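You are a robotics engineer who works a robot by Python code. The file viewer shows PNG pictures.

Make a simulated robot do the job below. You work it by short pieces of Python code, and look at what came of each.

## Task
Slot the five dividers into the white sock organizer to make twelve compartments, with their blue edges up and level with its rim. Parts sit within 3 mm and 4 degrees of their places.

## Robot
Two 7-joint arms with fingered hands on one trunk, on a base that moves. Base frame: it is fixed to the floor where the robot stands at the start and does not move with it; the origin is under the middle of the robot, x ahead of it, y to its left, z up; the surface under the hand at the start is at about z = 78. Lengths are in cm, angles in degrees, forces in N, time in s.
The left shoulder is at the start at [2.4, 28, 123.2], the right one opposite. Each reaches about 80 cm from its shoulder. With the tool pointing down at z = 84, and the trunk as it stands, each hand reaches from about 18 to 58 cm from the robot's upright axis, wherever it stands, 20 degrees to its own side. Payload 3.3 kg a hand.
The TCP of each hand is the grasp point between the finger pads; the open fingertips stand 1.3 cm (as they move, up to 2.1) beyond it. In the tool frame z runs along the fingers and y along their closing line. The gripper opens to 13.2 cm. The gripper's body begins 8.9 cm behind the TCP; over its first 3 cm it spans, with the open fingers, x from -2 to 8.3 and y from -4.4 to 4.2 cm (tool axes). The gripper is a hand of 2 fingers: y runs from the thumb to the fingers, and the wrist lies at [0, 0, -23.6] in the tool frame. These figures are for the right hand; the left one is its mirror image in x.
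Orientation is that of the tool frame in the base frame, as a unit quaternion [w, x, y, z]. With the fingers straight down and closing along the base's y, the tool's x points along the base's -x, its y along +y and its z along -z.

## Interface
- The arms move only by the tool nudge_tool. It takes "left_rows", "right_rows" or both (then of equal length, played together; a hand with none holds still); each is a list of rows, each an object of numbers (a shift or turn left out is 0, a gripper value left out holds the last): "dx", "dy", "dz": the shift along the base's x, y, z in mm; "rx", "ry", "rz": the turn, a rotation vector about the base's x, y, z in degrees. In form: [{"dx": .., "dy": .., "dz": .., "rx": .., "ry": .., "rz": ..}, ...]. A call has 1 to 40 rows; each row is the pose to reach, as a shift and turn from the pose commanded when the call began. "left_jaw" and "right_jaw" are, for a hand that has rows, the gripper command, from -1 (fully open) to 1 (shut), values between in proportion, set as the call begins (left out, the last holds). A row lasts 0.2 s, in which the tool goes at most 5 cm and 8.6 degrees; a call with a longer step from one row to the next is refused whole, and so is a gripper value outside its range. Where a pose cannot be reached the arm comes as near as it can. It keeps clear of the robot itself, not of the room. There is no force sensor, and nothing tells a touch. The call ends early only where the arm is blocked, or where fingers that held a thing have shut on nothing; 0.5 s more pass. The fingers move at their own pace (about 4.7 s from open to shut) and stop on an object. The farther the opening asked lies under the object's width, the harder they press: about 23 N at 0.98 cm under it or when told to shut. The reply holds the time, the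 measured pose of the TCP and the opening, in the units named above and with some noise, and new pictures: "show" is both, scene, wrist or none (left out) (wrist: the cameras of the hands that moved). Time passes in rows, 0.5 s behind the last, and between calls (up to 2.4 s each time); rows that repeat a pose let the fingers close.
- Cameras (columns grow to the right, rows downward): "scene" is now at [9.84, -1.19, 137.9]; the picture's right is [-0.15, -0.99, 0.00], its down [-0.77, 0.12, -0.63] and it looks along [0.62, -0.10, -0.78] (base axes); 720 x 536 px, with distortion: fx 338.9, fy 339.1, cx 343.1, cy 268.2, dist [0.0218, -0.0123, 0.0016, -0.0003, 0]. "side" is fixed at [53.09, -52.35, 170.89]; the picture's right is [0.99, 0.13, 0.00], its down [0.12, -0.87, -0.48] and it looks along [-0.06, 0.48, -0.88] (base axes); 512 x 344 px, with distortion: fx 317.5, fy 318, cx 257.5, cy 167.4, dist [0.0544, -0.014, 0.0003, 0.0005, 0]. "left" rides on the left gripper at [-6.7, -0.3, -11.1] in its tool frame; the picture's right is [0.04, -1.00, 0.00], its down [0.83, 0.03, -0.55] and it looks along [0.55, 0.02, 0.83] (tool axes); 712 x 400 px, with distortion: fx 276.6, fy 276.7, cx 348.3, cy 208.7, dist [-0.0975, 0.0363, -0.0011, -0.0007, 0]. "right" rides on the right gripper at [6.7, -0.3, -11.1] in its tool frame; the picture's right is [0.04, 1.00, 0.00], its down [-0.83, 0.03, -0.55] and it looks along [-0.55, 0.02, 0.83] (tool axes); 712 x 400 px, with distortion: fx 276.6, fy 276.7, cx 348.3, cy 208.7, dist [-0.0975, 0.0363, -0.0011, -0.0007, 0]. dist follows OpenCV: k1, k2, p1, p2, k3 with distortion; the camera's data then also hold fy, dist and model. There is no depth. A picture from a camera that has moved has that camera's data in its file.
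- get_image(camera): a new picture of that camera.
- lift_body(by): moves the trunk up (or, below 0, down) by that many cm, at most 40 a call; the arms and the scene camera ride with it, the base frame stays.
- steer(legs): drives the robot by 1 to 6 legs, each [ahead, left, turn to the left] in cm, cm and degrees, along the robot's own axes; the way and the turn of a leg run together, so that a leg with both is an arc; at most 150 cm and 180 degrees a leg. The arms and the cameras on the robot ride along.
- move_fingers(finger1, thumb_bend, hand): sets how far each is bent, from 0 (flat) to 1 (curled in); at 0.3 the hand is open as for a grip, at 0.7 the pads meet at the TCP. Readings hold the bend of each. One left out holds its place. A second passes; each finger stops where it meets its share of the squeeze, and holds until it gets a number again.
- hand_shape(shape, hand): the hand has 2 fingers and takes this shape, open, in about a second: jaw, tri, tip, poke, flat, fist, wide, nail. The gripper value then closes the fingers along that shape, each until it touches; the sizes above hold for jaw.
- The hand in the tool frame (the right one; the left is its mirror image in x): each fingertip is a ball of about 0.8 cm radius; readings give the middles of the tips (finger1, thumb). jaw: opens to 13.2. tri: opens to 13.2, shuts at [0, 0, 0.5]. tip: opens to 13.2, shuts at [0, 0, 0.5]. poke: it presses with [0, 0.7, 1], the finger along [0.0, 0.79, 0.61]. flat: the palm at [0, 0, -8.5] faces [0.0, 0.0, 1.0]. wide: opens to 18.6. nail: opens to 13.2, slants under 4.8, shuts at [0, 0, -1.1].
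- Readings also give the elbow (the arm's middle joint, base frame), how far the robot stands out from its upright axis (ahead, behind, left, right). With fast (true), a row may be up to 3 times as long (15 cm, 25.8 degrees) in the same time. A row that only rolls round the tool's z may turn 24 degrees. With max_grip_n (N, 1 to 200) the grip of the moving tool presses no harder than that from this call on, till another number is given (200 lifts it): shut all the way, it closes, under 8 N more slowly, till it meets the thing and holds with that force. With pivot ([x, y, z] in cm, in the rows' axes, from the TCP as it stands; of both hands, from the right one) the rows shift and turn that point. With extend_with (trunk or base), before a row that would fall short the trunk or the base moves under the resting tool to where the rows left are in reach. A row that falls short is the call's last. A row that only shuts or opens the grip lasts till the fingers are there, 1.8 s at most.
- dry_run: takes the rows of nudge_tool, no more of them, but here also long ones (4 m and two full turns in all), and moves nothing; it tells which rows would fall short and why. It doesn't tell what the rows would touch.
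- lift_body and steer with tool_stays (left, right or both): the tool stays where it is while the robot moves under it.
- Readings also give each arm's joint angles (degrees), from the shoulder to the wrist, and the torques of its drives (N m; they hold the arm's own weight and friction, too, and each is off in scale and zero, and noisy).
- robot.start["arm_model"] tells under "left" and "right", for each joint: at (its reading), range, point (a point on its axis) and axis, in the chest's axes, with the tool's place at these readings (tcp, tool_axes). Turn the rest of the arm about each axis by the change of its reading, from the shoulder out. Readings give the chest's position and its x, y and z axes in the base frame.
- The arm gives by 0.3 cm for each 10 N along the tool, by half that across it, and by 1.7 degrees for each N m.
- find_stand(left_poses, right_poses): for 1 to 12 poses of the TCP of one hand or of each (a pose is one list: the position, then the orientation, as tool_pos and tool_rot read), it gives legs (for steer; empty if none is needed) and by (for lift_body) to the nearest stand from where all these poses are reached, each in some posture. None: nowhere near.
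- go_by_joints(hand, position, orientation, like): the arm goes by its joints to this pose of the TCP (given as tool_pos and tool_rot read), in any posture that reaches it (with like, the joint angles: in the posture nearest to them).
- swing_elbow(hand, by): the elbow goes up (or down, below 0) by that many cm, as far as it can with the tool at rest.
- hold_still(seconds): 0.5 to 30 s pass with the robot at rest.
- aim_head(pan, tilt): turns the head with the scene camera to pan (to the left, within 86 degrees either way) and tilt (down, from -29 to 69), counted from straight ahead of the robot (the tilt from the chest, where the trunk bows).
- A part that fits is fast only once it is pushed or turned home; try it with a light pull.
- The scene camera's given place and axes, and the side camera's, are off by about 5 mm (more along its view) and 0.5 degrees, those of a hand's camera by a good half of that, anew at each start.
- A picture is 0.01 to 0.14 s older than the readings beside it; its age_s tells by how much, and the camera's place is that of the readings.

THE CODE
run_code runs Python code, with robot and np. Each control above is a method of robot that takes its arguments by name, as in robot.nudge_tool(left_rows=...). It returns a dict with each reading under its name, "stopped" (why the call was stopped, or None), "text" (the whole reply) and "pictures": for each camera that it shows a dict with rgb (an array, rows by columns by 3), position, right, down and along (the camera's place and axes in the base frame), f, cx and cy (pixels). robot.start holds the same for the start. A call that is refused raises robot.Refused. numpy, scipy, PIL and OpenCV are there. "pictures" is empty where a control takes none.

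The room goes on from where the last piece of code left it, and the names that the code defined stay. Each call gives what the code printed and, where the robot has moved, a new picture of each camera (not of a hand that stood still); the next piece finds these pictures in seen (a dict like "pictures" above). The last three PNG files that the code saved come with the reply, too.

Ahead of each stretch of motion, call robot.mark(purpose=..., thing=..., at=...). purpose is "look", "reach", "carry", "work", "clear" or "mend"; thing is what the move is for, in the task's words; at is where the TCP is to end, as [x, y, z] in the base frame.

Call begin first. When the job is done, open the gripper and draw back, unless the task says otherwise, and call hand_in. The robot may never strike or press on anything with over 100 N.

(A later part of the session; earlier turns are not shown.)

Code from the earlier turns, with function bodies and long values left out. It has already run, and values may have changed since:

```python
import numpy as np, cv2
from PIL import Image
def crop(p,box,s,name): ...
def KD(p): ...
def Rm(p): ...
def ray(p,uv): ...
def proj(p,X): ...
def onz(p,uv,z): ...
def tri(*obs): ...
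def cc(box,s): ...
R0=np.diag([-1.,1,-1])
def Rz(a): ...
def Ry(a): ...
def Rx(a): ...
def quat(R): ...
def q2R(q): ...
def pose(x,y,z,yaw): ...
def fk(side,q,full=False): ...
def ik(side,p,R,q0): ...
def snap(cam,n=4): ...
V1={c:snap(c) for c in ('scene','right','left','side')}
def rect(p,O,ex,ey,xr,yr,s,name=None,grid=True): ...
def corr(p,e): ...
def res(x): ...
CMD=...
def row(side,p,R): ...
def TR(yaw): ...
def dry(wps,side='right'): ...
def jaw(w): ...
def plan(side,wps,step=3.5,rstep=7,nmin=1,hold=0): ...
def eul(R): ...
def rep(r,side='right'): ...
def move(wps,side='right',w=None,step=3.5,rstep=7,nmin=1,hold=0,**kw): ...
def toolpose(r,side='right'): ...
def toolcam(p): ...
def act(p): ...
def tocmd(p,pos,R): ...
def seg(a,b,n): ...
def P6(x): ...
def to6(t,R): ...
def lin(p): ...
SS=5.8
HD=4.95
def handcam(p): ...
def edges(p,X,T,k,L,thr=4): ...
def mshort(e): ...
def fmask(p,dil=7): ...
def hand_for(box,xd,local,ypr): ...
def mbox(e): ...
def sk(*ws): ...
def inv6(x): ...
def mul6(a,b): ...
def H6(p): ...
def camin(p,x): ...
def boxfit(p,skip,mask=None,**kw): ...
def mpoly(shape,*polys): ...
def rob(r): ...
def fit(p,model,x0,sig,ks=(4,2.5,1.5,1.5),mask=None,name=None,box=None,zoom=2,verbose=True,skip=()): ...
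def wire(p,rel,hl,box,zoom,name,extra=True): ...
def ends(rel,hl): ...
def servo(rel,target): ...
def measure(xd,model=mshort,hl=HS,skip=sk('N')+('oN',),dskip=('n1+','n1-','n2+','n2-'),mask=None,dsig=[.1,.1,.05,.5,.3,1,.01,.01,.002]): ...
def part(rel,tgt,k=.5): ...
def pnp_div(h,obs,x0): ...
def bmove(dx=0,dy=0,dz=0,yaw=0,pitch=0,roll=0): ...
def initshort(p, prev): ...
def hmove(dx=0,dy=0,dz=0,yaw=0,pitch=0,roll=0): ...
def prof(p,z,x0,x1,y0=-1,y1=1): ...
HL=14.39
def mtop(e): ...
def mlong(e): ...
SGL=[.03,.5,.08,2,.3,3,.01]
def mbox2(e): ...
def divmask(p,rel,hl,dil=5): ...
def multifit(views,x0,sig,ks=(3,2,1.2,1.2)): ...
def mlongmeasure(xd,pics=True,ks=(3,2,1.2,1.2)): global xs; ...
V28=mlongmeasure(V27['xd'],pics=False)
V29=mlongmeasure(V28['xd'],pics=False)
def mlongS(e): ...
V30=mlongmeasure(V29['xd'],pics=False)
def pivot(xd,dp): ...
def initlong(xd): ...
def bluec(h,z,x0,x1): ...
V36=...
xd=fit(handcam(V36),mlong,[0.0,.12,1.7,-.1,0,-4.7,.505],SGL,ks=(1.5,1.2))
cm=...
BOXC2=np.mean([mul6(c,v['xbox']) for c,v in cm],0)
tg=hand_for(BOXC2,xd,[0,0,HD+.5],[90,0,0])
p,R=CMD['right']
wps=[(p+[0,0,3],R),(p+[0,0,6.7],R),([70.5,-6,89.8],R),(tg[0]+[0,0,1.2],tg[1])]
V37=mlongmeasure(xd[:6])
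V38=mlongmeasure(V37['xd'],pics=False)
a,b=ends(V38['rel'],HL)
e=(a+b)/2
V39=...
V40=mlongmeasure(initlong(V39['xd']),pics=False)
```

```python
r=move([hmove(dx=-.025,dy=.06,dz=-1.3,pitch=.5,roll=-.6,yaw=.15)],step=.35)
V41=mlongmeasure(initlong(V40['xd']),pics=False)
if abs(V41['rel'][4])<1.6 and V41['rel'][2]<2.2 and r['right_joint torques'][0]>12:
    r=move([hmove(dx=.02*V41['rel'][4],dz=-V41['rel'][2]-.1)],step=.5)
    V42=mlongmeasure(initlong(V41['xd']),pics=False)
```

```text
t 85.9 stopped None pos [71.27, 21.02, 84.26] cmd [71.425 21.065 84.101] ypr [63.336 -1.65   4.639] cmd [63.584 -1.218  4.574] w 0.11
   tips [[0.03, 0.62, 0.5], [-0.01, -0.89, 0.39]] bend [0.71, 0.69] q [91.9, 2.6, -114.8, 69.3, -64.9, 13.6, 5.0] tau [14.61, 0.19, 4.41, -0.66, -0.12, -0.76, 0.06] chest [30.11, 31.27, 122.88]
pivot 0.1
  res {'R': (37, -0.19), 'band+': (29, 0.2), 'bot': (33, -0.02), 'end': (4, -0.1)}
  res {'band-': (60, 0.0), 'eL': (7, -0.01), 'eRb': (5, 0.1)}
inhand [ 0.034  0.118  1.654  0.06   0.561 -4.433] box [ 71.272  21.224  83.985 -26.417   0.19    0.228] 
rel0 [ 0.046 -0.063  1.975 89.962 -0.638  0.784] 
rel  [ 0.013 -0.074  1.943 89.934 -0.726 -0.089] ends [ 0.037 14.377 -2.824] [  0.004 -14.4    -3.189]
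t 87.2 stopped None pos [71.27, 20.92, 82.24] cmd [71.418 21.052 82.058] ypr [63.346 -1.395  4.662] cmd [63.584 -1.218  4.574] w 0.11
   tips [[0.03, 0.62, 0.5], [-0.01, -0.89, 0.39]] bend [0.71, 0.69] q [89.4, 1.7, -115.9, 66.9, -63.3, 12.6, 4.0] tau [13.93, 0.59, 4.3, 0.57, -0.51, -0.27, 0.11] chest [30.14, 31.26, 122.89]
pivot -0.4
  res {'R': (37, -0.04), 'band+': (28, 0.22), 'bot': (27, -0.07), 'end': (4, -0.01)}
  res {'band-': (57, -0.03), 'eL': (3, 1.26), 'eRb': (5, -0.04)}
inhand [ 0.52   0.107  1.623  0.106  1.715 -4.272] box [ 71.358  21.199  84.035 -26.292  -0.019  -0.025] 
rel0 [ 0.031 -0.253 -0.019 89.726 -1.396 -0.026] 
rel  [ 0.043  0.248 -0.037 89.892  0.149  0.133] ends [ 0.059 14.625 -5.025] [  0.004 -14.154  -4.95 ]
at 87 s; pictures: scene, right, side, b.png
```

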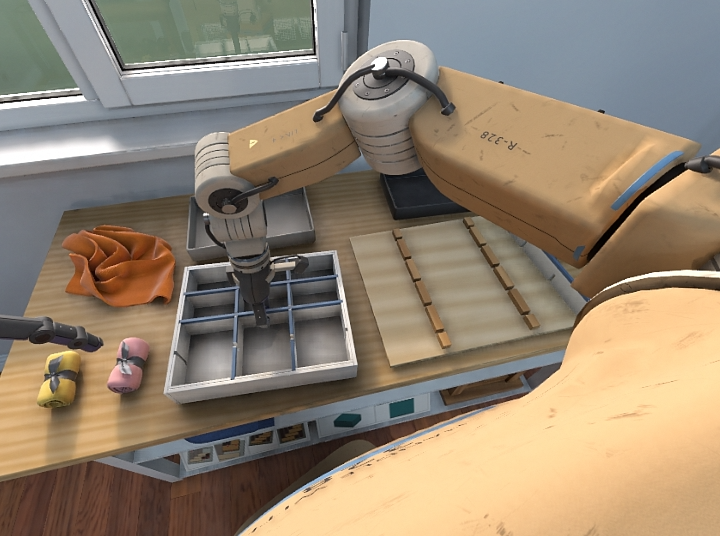

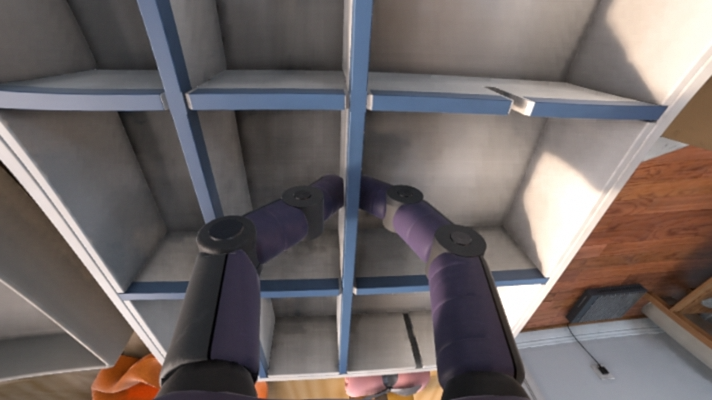

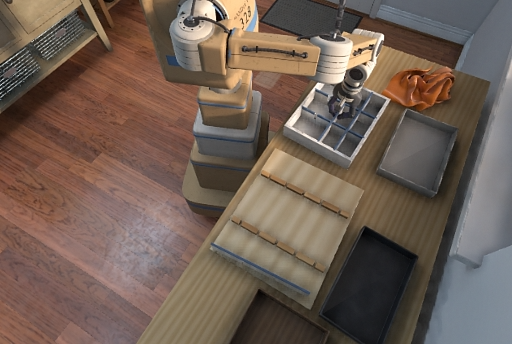

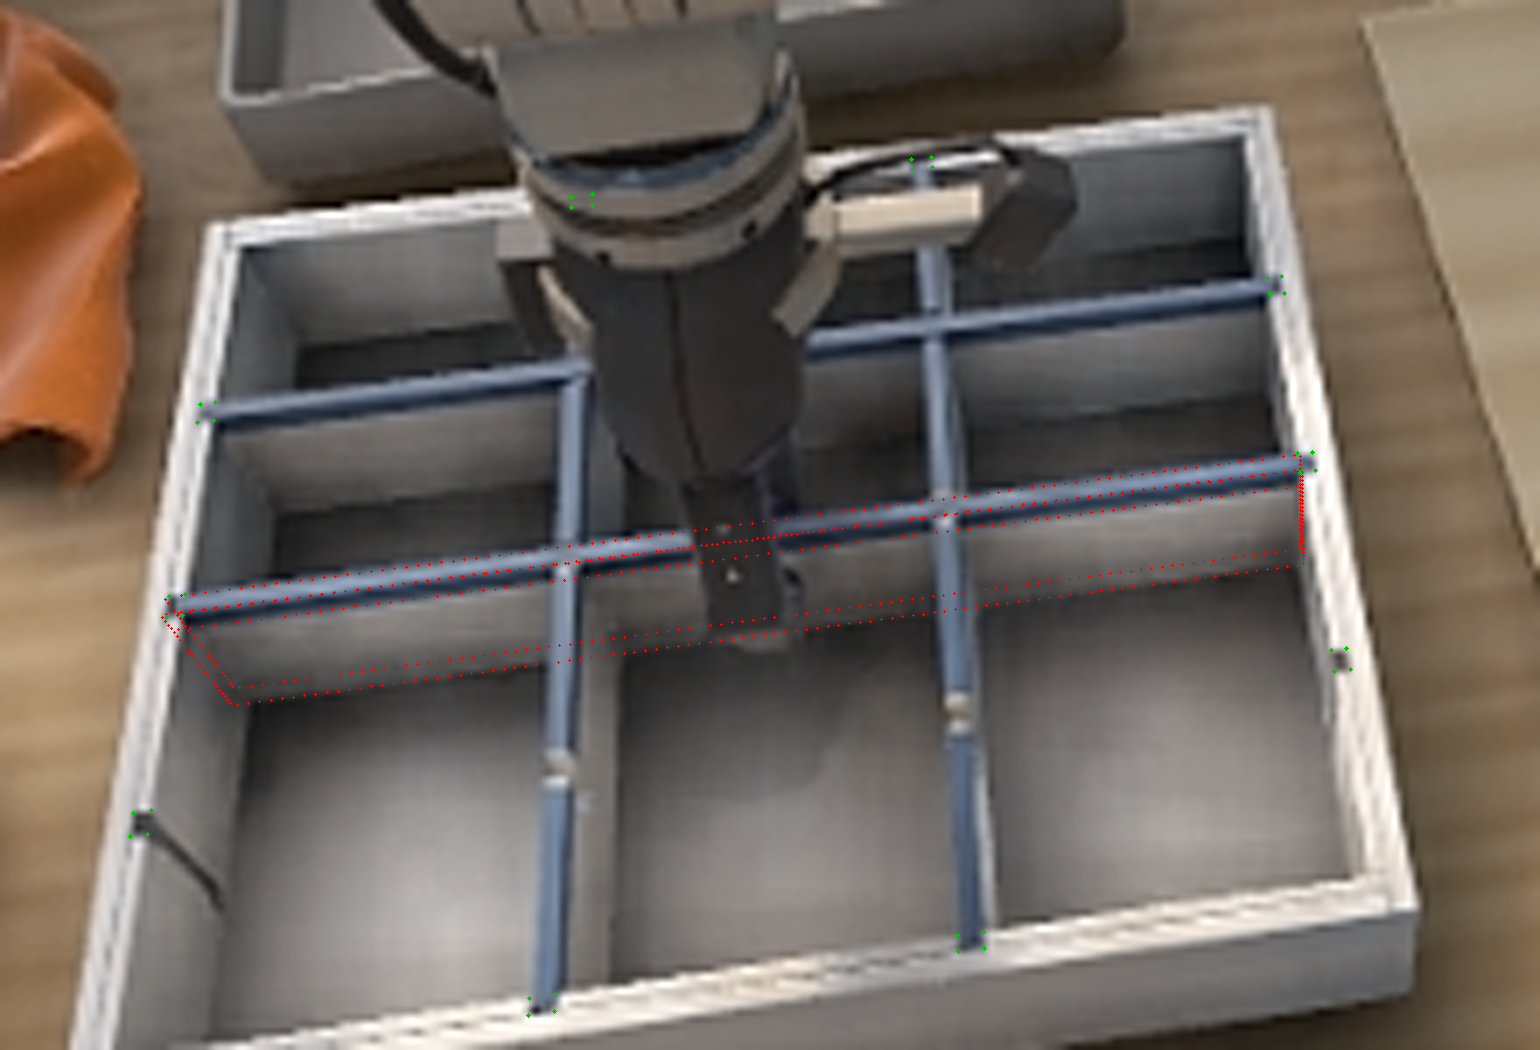

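```python
sd2=snap('side');
a=cv2.resize(V1['side']['rgb'][220:335,195:335],None,fx=5,fy=5,interpolation=cv2.INTER_CUBIC);b=cv2.resize(sd2['rgb'][220:335,195:335],None,fx=5,fy=5,interpolation=cv2.INTER_CUBIC);Image.fromarray(np.hstack([a,b])).save('a.png')
p,R=CMD['right'];RR=Rz(-18.3)@Rx(2.5)@R0
go=[(p+[0,0,2],R),(p+[0,0,4.5],R),([63,-10,87.5],Rz(20)@Rx(3)@R0),([50.8,-34.0,86.0],RR)]
print(dry(go+[([50.8,-34,82.2],RR),([50.8,-34,85],RR),([54,-22,88.8],Rz(15)@RR),([61,0,89.5],Rz(50)@RR),([66.3,23.7,88.8],Rz(63.4)@Rx(4.5)@R0),([66.3,23.7,82],Rz(63.4)@Rx(4.5)@R0)]))
```

```text
every row is in reach
at 87 s; pictures: scene, side, a.png
```

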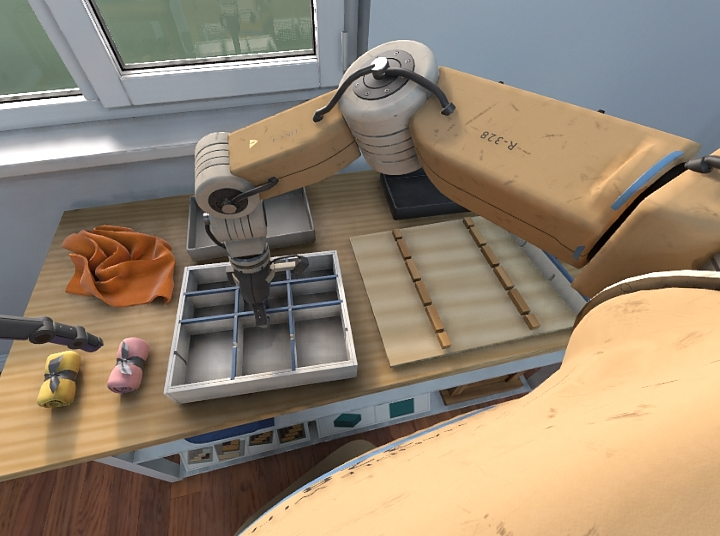

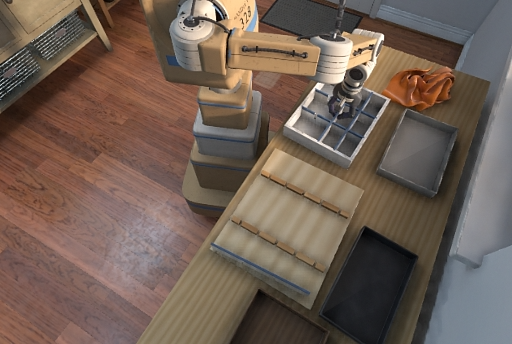

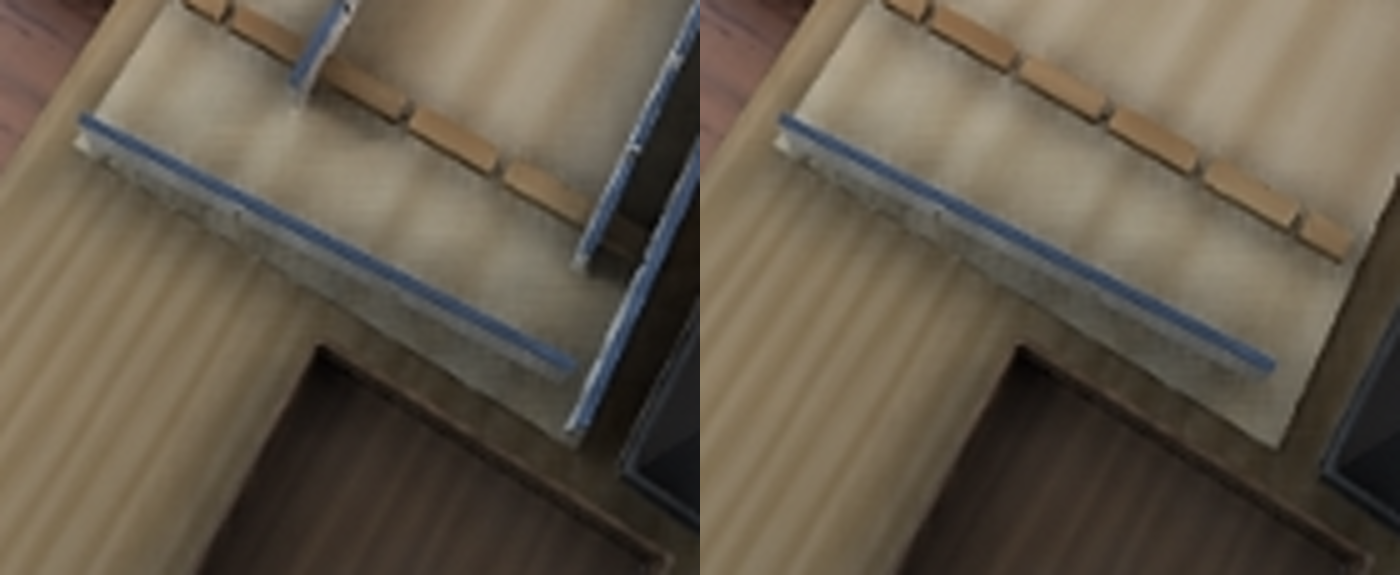

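```python
robot.mark(purpose='clear',thing='second long divider',at=[71.4,21.0,86.5])
r=move([bmove()],w=1.6)
robot.mark(purpose='reach',thing='third long divider',at=[50.8,-34.0,82.4])
r=move(go,step=3.2)
V43=snap('right');rect(camin(handcam(V43),[0,0,0,0,0,-2.5]),[0,0,84.05-act(V43)[0][2]],[1,0,0],[0,-1,0],(-8,16),(-3,7),60,'a.png');print(H6(V43))
crop(snap('scene'),(155,240,375,410),6,'b.png')
```

```text
t 88.4 stopped None pos [71.36, 20.87, 82.35] cmd [71.418 21.052 82.058] ypr [63.346 -1.395  4.662] cmd [63.584 -1.218  4.574] w 1.61
   tips [[-0.05, 1.63, 0.54], [0.05, -1.69, 0.55]] bend [0.65, 0.65] q [89.4, 1.8, -115.9, 67.0, -63.2, 12.5, 4.0] tau [14.55, -0.76, 5.22, 0.08, 0.21, -0.11, 0.05] chest [30.14, 31.23, 122.88]
t 94.9 stopped None pos [50.66, -34.13, 86.13] cmd [ 50.8 -34.   86. ] ypr [-18.307  -0.183   2.467] cmd [-18.3   0.    2.5] w 1.61
   tips [[-0.05, 1.63, 0.54], [-0.02, -1.61, 0.54]] bend [0.65, 0.65] q [95.8, 92.2, -111.2, 75.9, -73.8, 6.1, 2.1] tau [3.91, -1.19, 5.79, 0.96, 0.12, -0.25, 0.08] chest [29.86, 30.87, 123.15]
[ 50.537 -33.975  86.089 -18.247  -0.077   2.245]
at 95 s; pictures: scene, right, side, a.png, b.png
```

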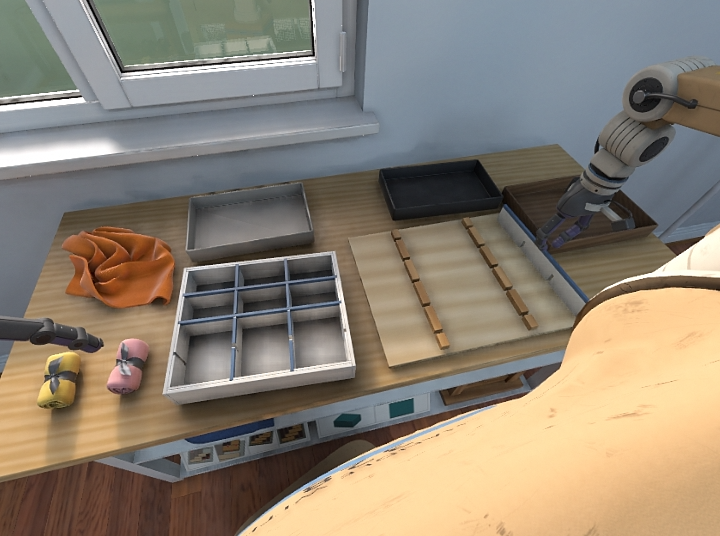

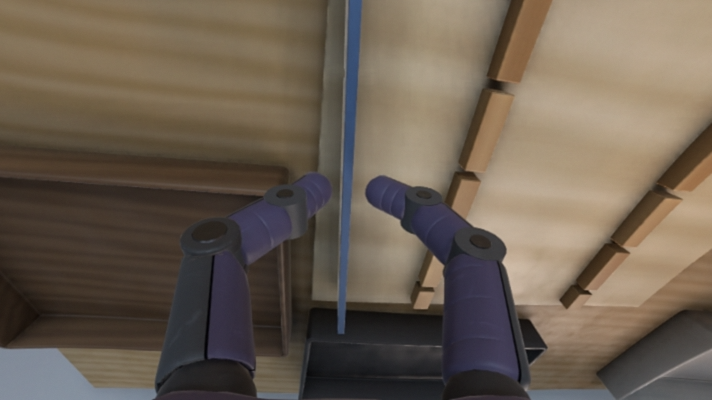

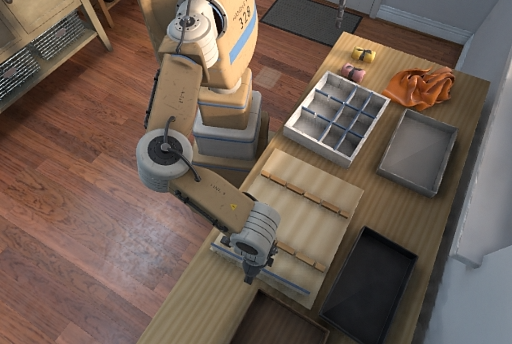

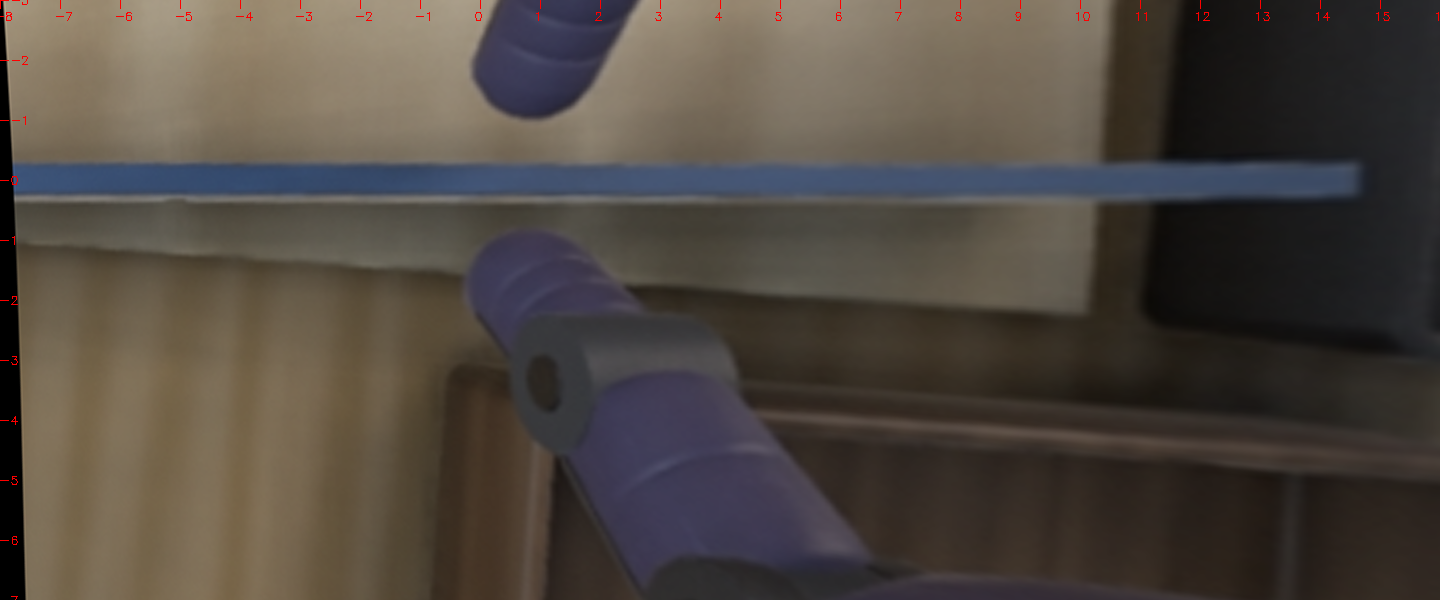

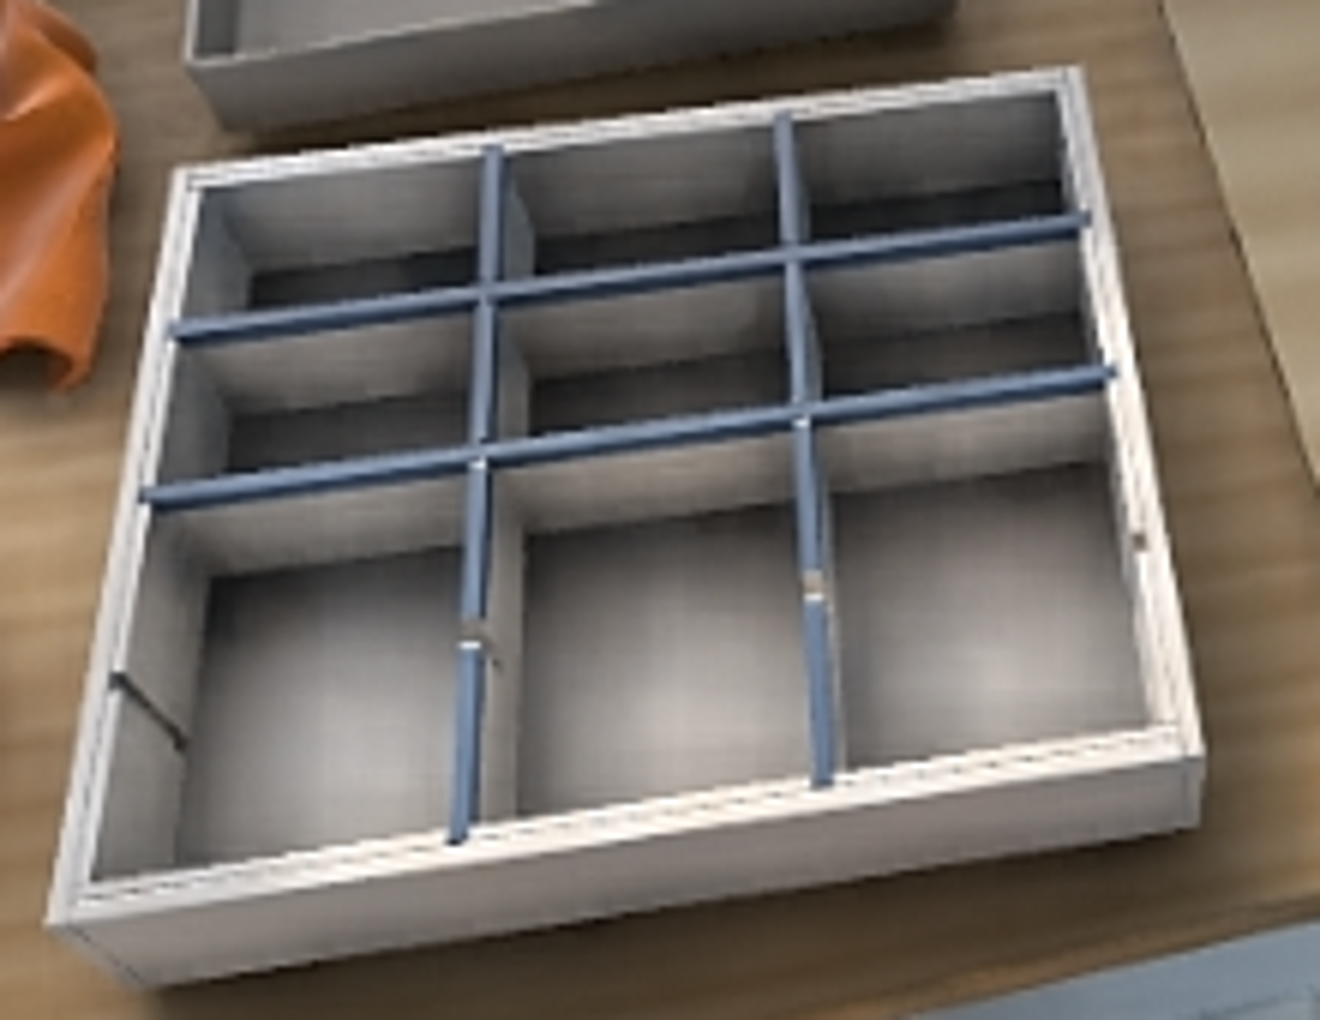

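```python
t1=hmove(dx=.2,dz=-.6)
r=move([t1,(t1[0]+[0,0,-3.1],t1[1])],step=.8,rstep=2)
V44=snap('right');h=handcam(V44)
c=bluec(h,1.6,-6,-3);print(c,bluec(h,1.6,6,12));i0=rect(h,[0,0,1.6],[1,0,0],[0,1,0],(-8,16),(-1.2,1.2),65)
if abs(c[0])<.25 and c[1]<.75:
    r=move([hmove()],w=0)
    V45=snap('right');h=handcam(V45)
    ims=[i0]+[rect(h,[0,0,1.65+z],[1,0,0],[0,1,0],(-8,16),(-1.2,1.2),65) for z in (0,-HD)];Image.fromarray(np.vstack(ims)).save('a.png')
    p,R=CMD['right']
    print(dry([(p+[0,0,2.6],R),([54,-22,88.6],Rz(15)@R),([61,0,89.6],Rz(50)@R),([66.3,23.7,88.8],Rz(63.4)@Rx(4.5)@R0)]))
```

```text
t 96.2 stopped None pos [50.84, -34.32, 82.45] cmd [ 50.99  -34.063  82.3  ] ypr [-18.186   0.154   2.413] cmd [-18.3   0.    2.5] w 1.61
   tips [[-0.05, 1.63, 0.54], [-0.02, -1.61, 0.54]] bend [0.65, 0.65] q [89.2, 88.7, -116.1, 73.3, -62.9, 10.0, 4.3] tau [4.44, 0.6, 5.31, 0.51, 0.19, -0.28, 0.1] chest [29.87, 30.87, 123.15]
(np.float64(0.06499999999999995), np.float64(0.47)) (np.float64(0.025000000000000133), np.float64(0.49))
t 97.5 stopped None pos [50.86, -34.34, 82.48] cmd [ 50.99  -34.063  82.3  ] ypr [-18.191  -0.09    2.336] cmd [-18.3   0.    2.5] w 0.28
   tips [[-0.07, 0.85, 0.43], [0.02, -0.73, 0.45]] bend [0.7, 0.7] q [89.3, 88.8, -116.0, 73.4, -62.8, 9.9, 4.3] tau [4.41, 0.39, 5.48, 0.62, 0.09, -0.22, 0.08] chest [29.87, 30.86, 123.15]
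every row is in reach
at 98 s; pictures: scene, right, side, a.png
```

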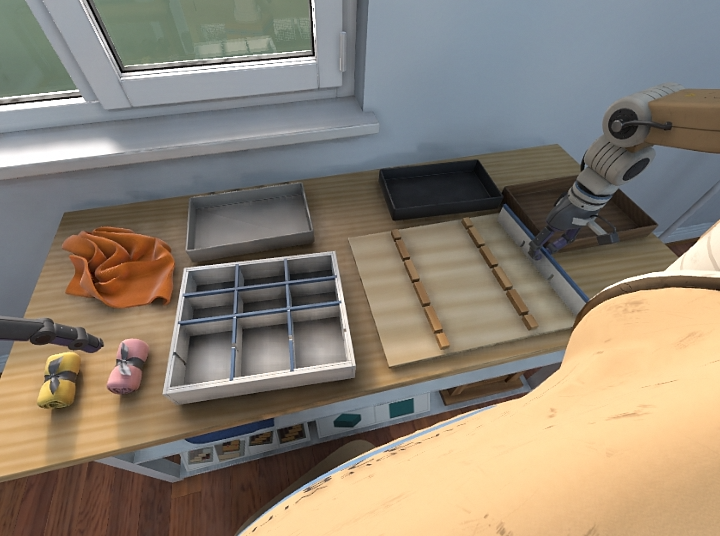

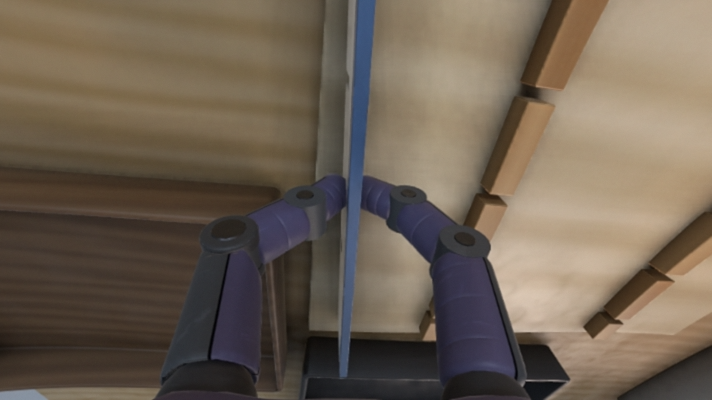

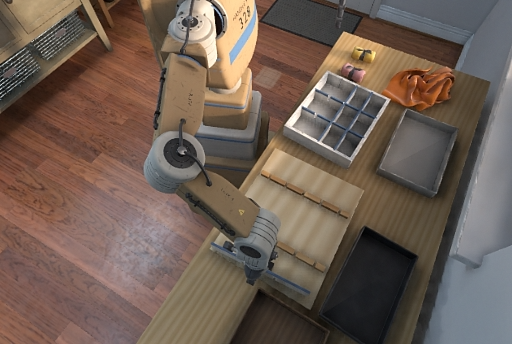

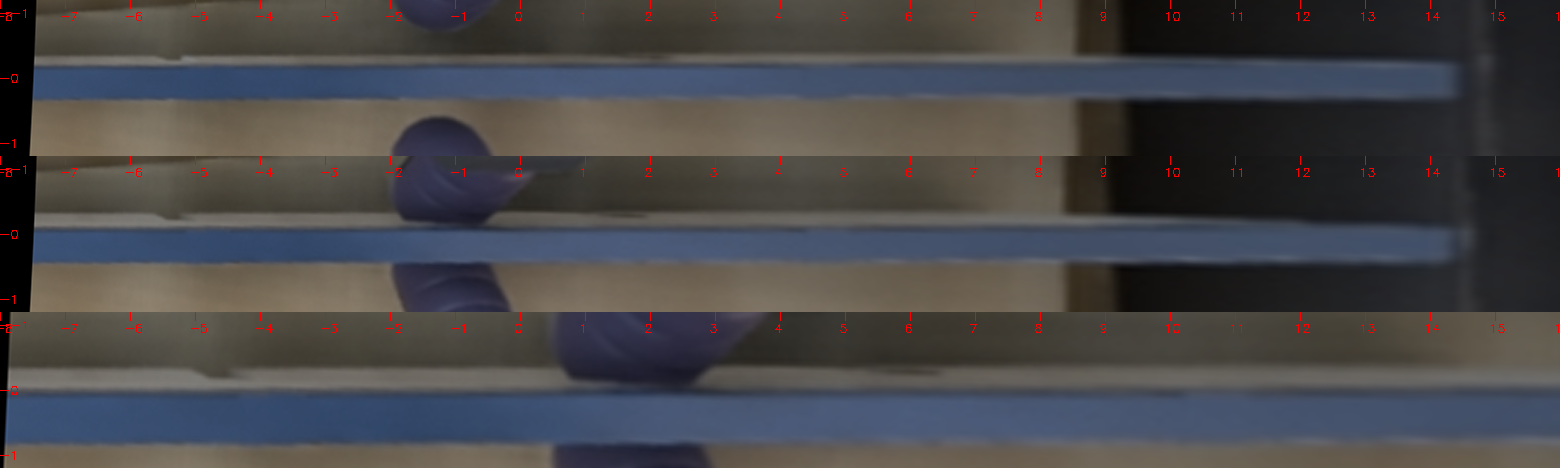

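```python
xd=fit(handcam(V45),mlong,[0.0,.18,1.65,-.1,0,-3.1,.505],SGL,ks=(1.5,1.2),skip=('end',));print(xd)
cm=[([71.468,21.097,87.631,63.416,-.218,5.175],V37),([71.419,20.999,87.301,63.416,-.218,5.175],V38),([71.463,21.007,86.401,63.416,-.218,5.175],V39)]
BOXC3=np.mean([mul6(c,v['xbox']) for c,v in cm],0);print(BOXC3)
tg=hand_for(BOXC3,xd,[-SS,0,HD+.45],[90,0,0]);print(tg[0],eul(tg[1]))
p,R=CMD['right']
robot.mark(purpose='carry',thing='third long divider',at=[float(tg[0][0]),float(tg[0][1]),82.3])
r=move([(p+[0,0,3.2],R),([54,-22,88.6],Rz(15)@R),([61,0,89.6],Rz(50)@R),(tg[0]+[0,0,1.2],tg[1])],step=3.0)
if not r['stopped']:
    r=move([tg],step=.4)
    V46=mlongmeasure(xd[:6])
```

```text
res {'R': (37, 0.02), 'band+': (26, -0.03), 'bot': (38, 0.01)} mad 0.11
[ 0.     0.185  1.635 -0.095 -0.08  -3.276  0.5  ]
[ 71.465  21.045  83.832 -26.665   0.452   0.219]
[66.382 23.58  87.634] [63.433 -0.145  3.728]
t 103.2 stopped None pos [66.2, 23.35, 89.02] cmd [66.382 23.58  88.834] ypr [63.078 -0.311  3.574] cmd [63.433 -0.145  3.728] w 0.21
   tips [[-0.07, 0.85, 0.43], [0.02, -0.73, 0.45]] bend [0.7, 0.7] q [97.6, 2.9, -108.7, 86.7, -70.5, 10.7, 20.6] tau [13.55, 0.33, 5.72, 0.57, 0.23, -0.11, 0.02] chest [29.95, 31.18, 123.03]
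t 104.5 stopped None pos [66.29, 23.43, 87.79] cmd [66.382 23.58  87.634] ypr [63.241 -0.121  3.694] cmd [63.433 -0.145  3.728] w 0.21
   tips [[-0.07, 0.85, 0.43], [0.02, -0.73, 0.45]] bend [0.7, 0.7] q [96.0, 2.3, -109.7, 85.2, -69.5, 9.7, 19.8] tau [14.03, 0.42, 6.11, 0.59, 0.08, -0.23, 0.08] chest [29.96, 31.19, 123.03]
  res {'oF': (29, 0.15), 'iF': (20, -0.17), 'oN': (25, -0.14), 'iN': (16, 0.27), 'oL': (26, -0.05), 'iL': (22, -0.09), 'gL-': (1, 0.14), 's1t': (5, 0.04), 's1b': (4, 0.26), 's2t': (12, -0.24), 's2b': (11, -0.02)} mad 0.18
  res {'oF': (31, 0.01), 'iF': (19, 0.11), 'oN': (50, -0.01), 'oL': (40, 0.03), 'iL': (31, -0.11), 'gL-': (11, -0.06), 'gL+': (9, 0.36), 'oR': (40, 0.0)} mad 0.11
  res {'R': (35, -0.1), 'band+': (29, 0.17), 'bot': (39, -0.05), 'end': (4, -0.28)}
  res {'band-': (60, 0.08), 'eL': (8, 0.1)}
inhand [ 0.025  0.191  1.547 -0.099 -0.198 -3.693] box [ 71.251  21.153  83.928 -26.452  -0.007   0.153] 
rel0 [-5.541  0.013  5.424 89.547  0.003  0.234] 
rel  [-5.552  0.038  5.336 89.536 -0.114 -0.183] ends [-5.419 14.437  0.415] [ -5.653 -14.342   0.357]
at 104 s; pictures: scene, right, side, a.png, b.png
```

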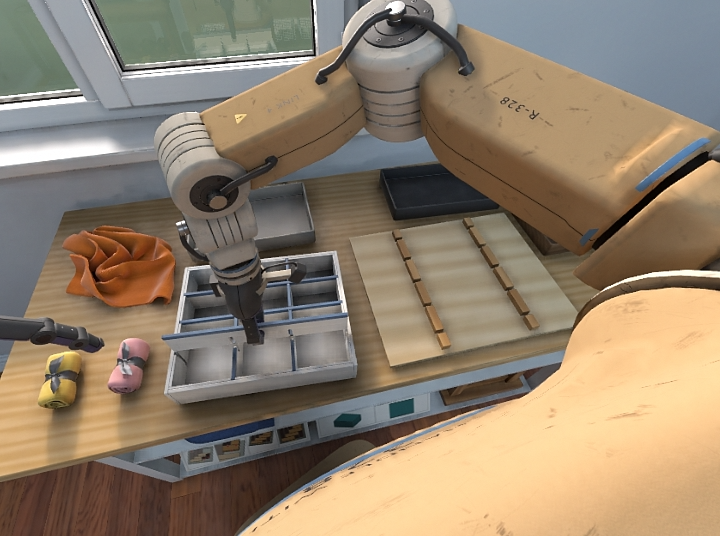

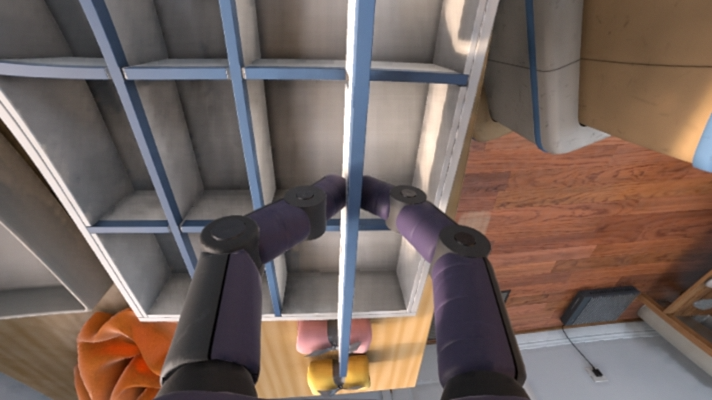

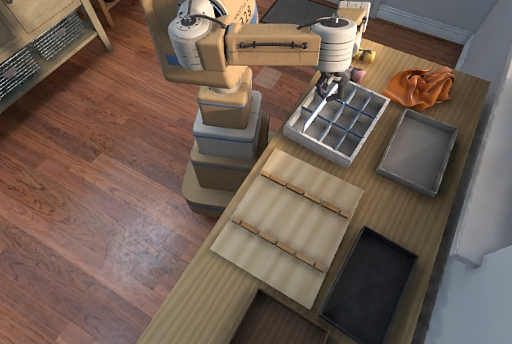

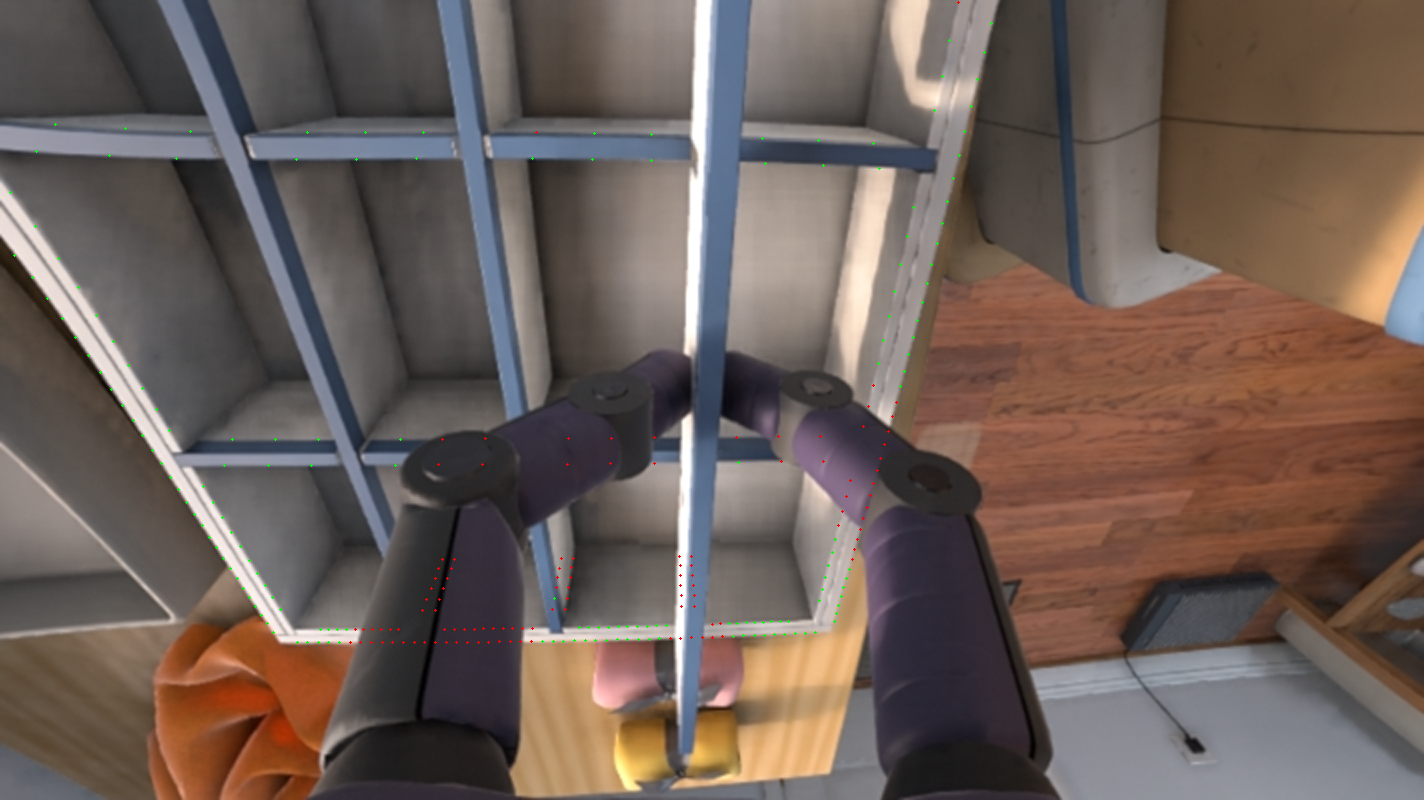

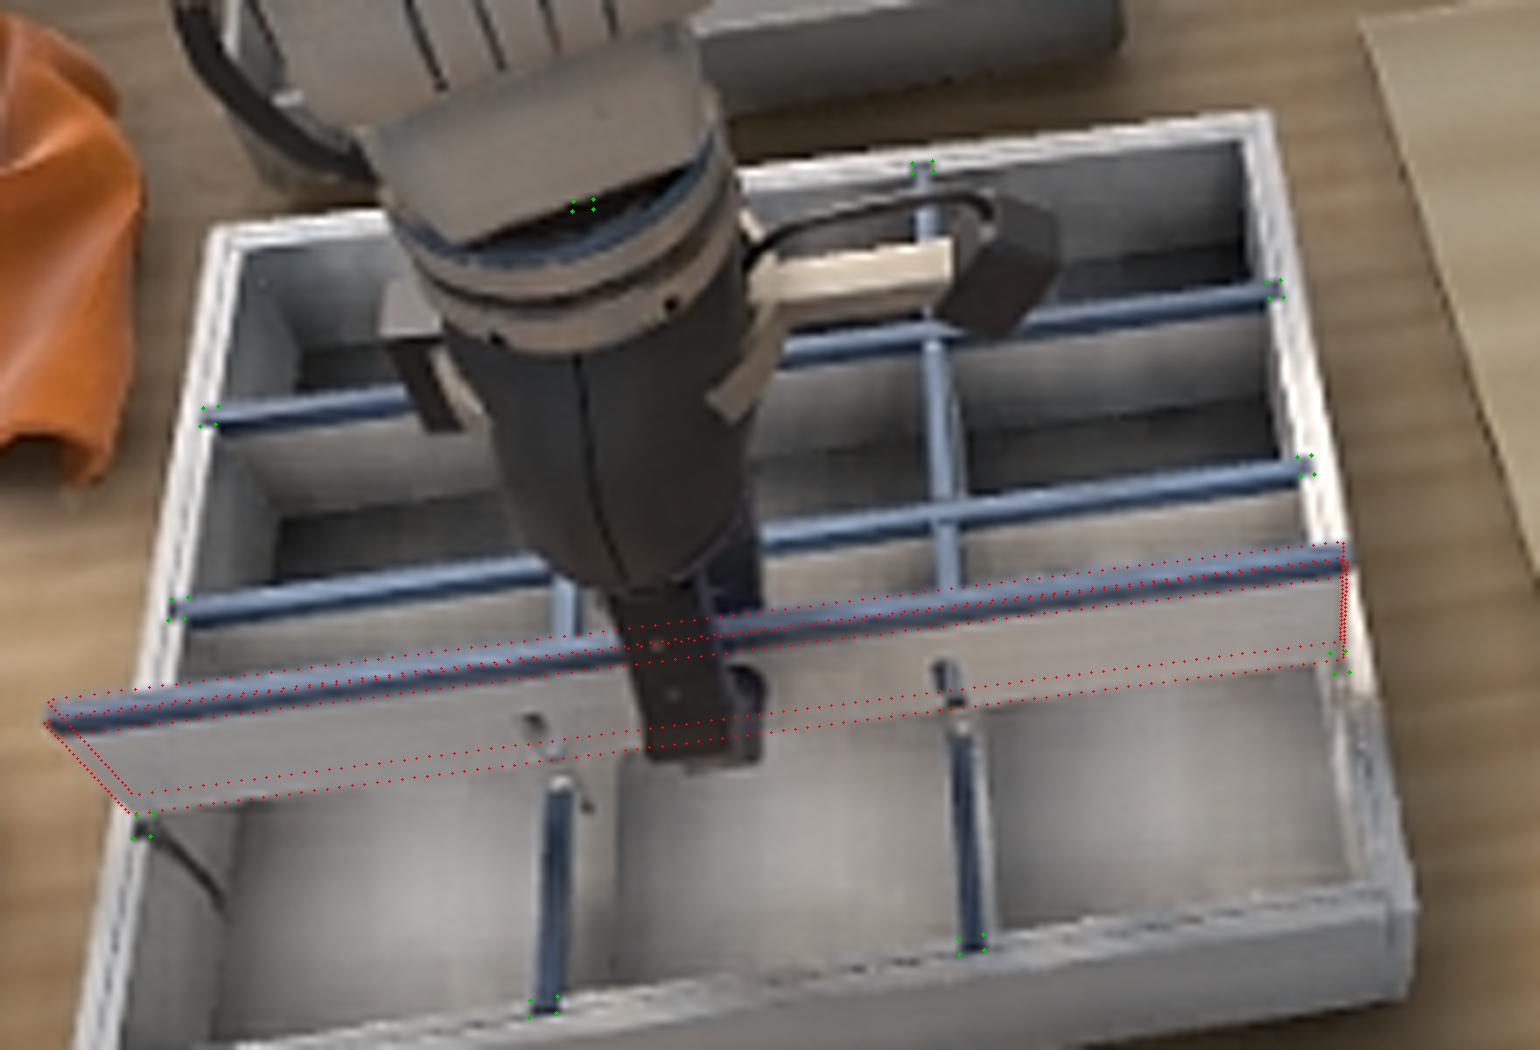

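```python
r=move([bmove(dx=-.25,dy=-.02,dz=-.2,yaw=.35)],nmin=2)
V47=mlongmeasure(V46['xd'],pics=False)
```

```text
t 105.2 stopped None pos [65.95, 23.54, 87.45] cmd [66.15  23.673 87.434] ypr [63.745 -0.332  3.571] cmd [63.783 -0.145  3.728] w 0.21
   tips [[-0.07, 0.85, 0.43], [0.02, -0.73, 0.45]] bend [0.7, 0.7] q [95.7, 2.4, -109.7, 86.0, -69.4, 9.2, 20.0] tau [13.17, 0.43, 5.97, 0.73, 0.21, -0.2, 0.07] chest [29.95, 31.18, 123.03]
  res {'R': (36, -0.15), 'band+': (28, 0.22), 'bot': (39, -0.03), 'end': (4, -0.21)}
  res {'band-': (60, 0.03), 'eL': (8, -0.0), 'eRb': (5, 0.26)}
inhand [ 0.003  0.188  1.589 -0.103 -0.061 -3.642] box [ 71.363  21.268  83.866 -26.424   0.142   0.151] 
rel0 [-5.912 -0.111  5.114 90.048 -0.103 -0.244] 
rel  [-5.906 -0.133  5.156 90.052  0.034 -0.194] ends [-5.903 14.254  0.198] [ -5.876 -14.526   0.215]
at 105 s; pictures: scene, right, side, b.png
```

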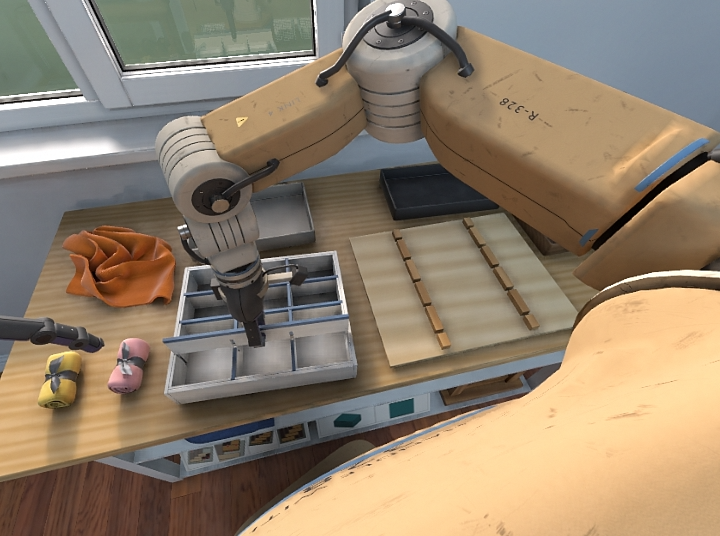

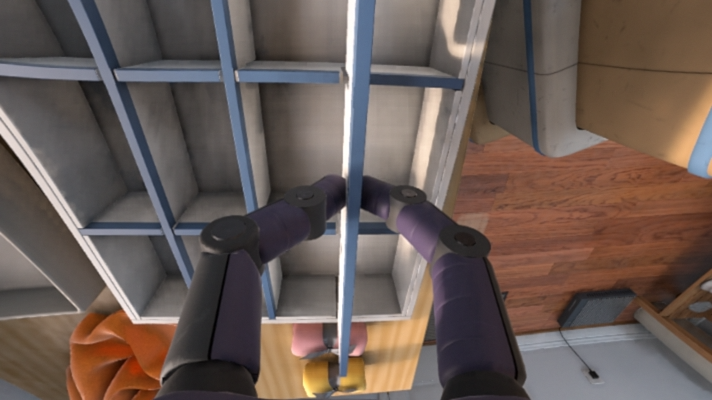

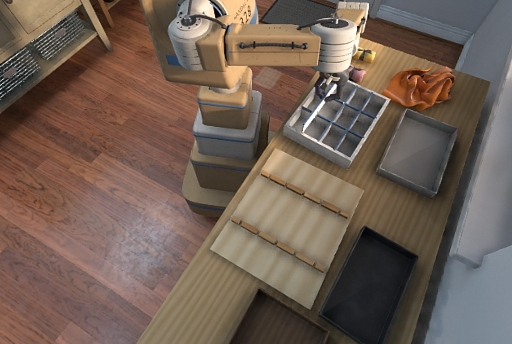

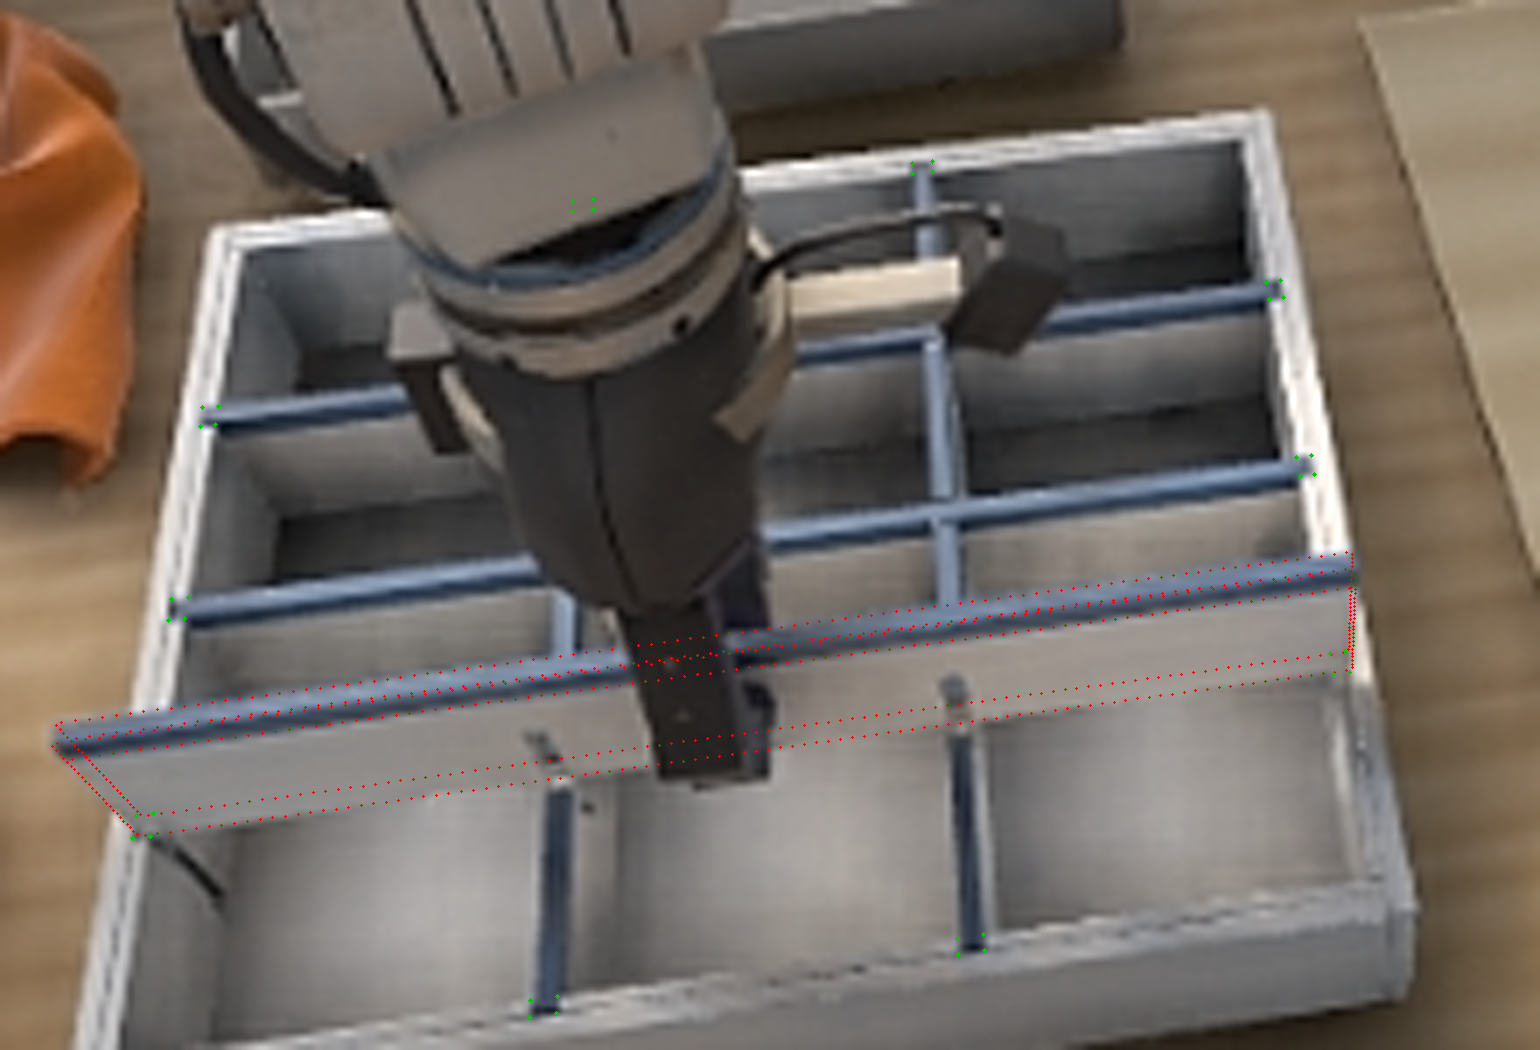

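```python
robot.mark(purpose='work',thing='third long divider',at=[66.2,23.7,82.2])
r=move([bmove(dx=.06,dy=.11,dz=-.08),bmove(dx=.06,dy=.11,dz=-.65)],step=.17)
V48=mlongmeasure(initlong(V47['xd']),pics=False)
```

```text
t 106.5 stopped None pos [66.17, 23.72, 86.99] cmd [66.252 23.745 86.784] ypr [63.652 -0.195  3.792] cmd [63.783 -0.145  3.728] w 0.21
   tips [[-0.07, 0.85, 0.43], [0.02, -0.73, 0.45]] bend [0.7, 0.7] q [94.9, 1.7, -110.2, 84.7, -68.9, 9.0, 19.3] tau [13.36, -0.65, 5.84, 0.42, 0.23, -0.07, 0.05] chest [29.95, 31.18, 123.03]
pivot -0.0
  res {'R': (37, -0.15), 'band+': (29, 0.27), 'bot': (39, -0.04), 'end': (4, -0.19)}
  res {'band-': (60, 0.02), 'eL': (7, 0.02), 'eRb': (5, 0.15)}
inhand [ 0.017  0.195  1.563 -0.163 -0.16  -3.922] box [ 71.274  21.161  83.941 -26.469   0.135   0.177] 
rel0 [-5.858  0.079  4.574 90.069  0.039 -0.141] 
rel  [-5.867  0.093  4.548 90.003 -0.056 -0.421] ends [-5.832 14.488 -0.388] [ -5.83  -14.292  -0.416]
at 107 s; pictures: scene, right, side, b.png
```

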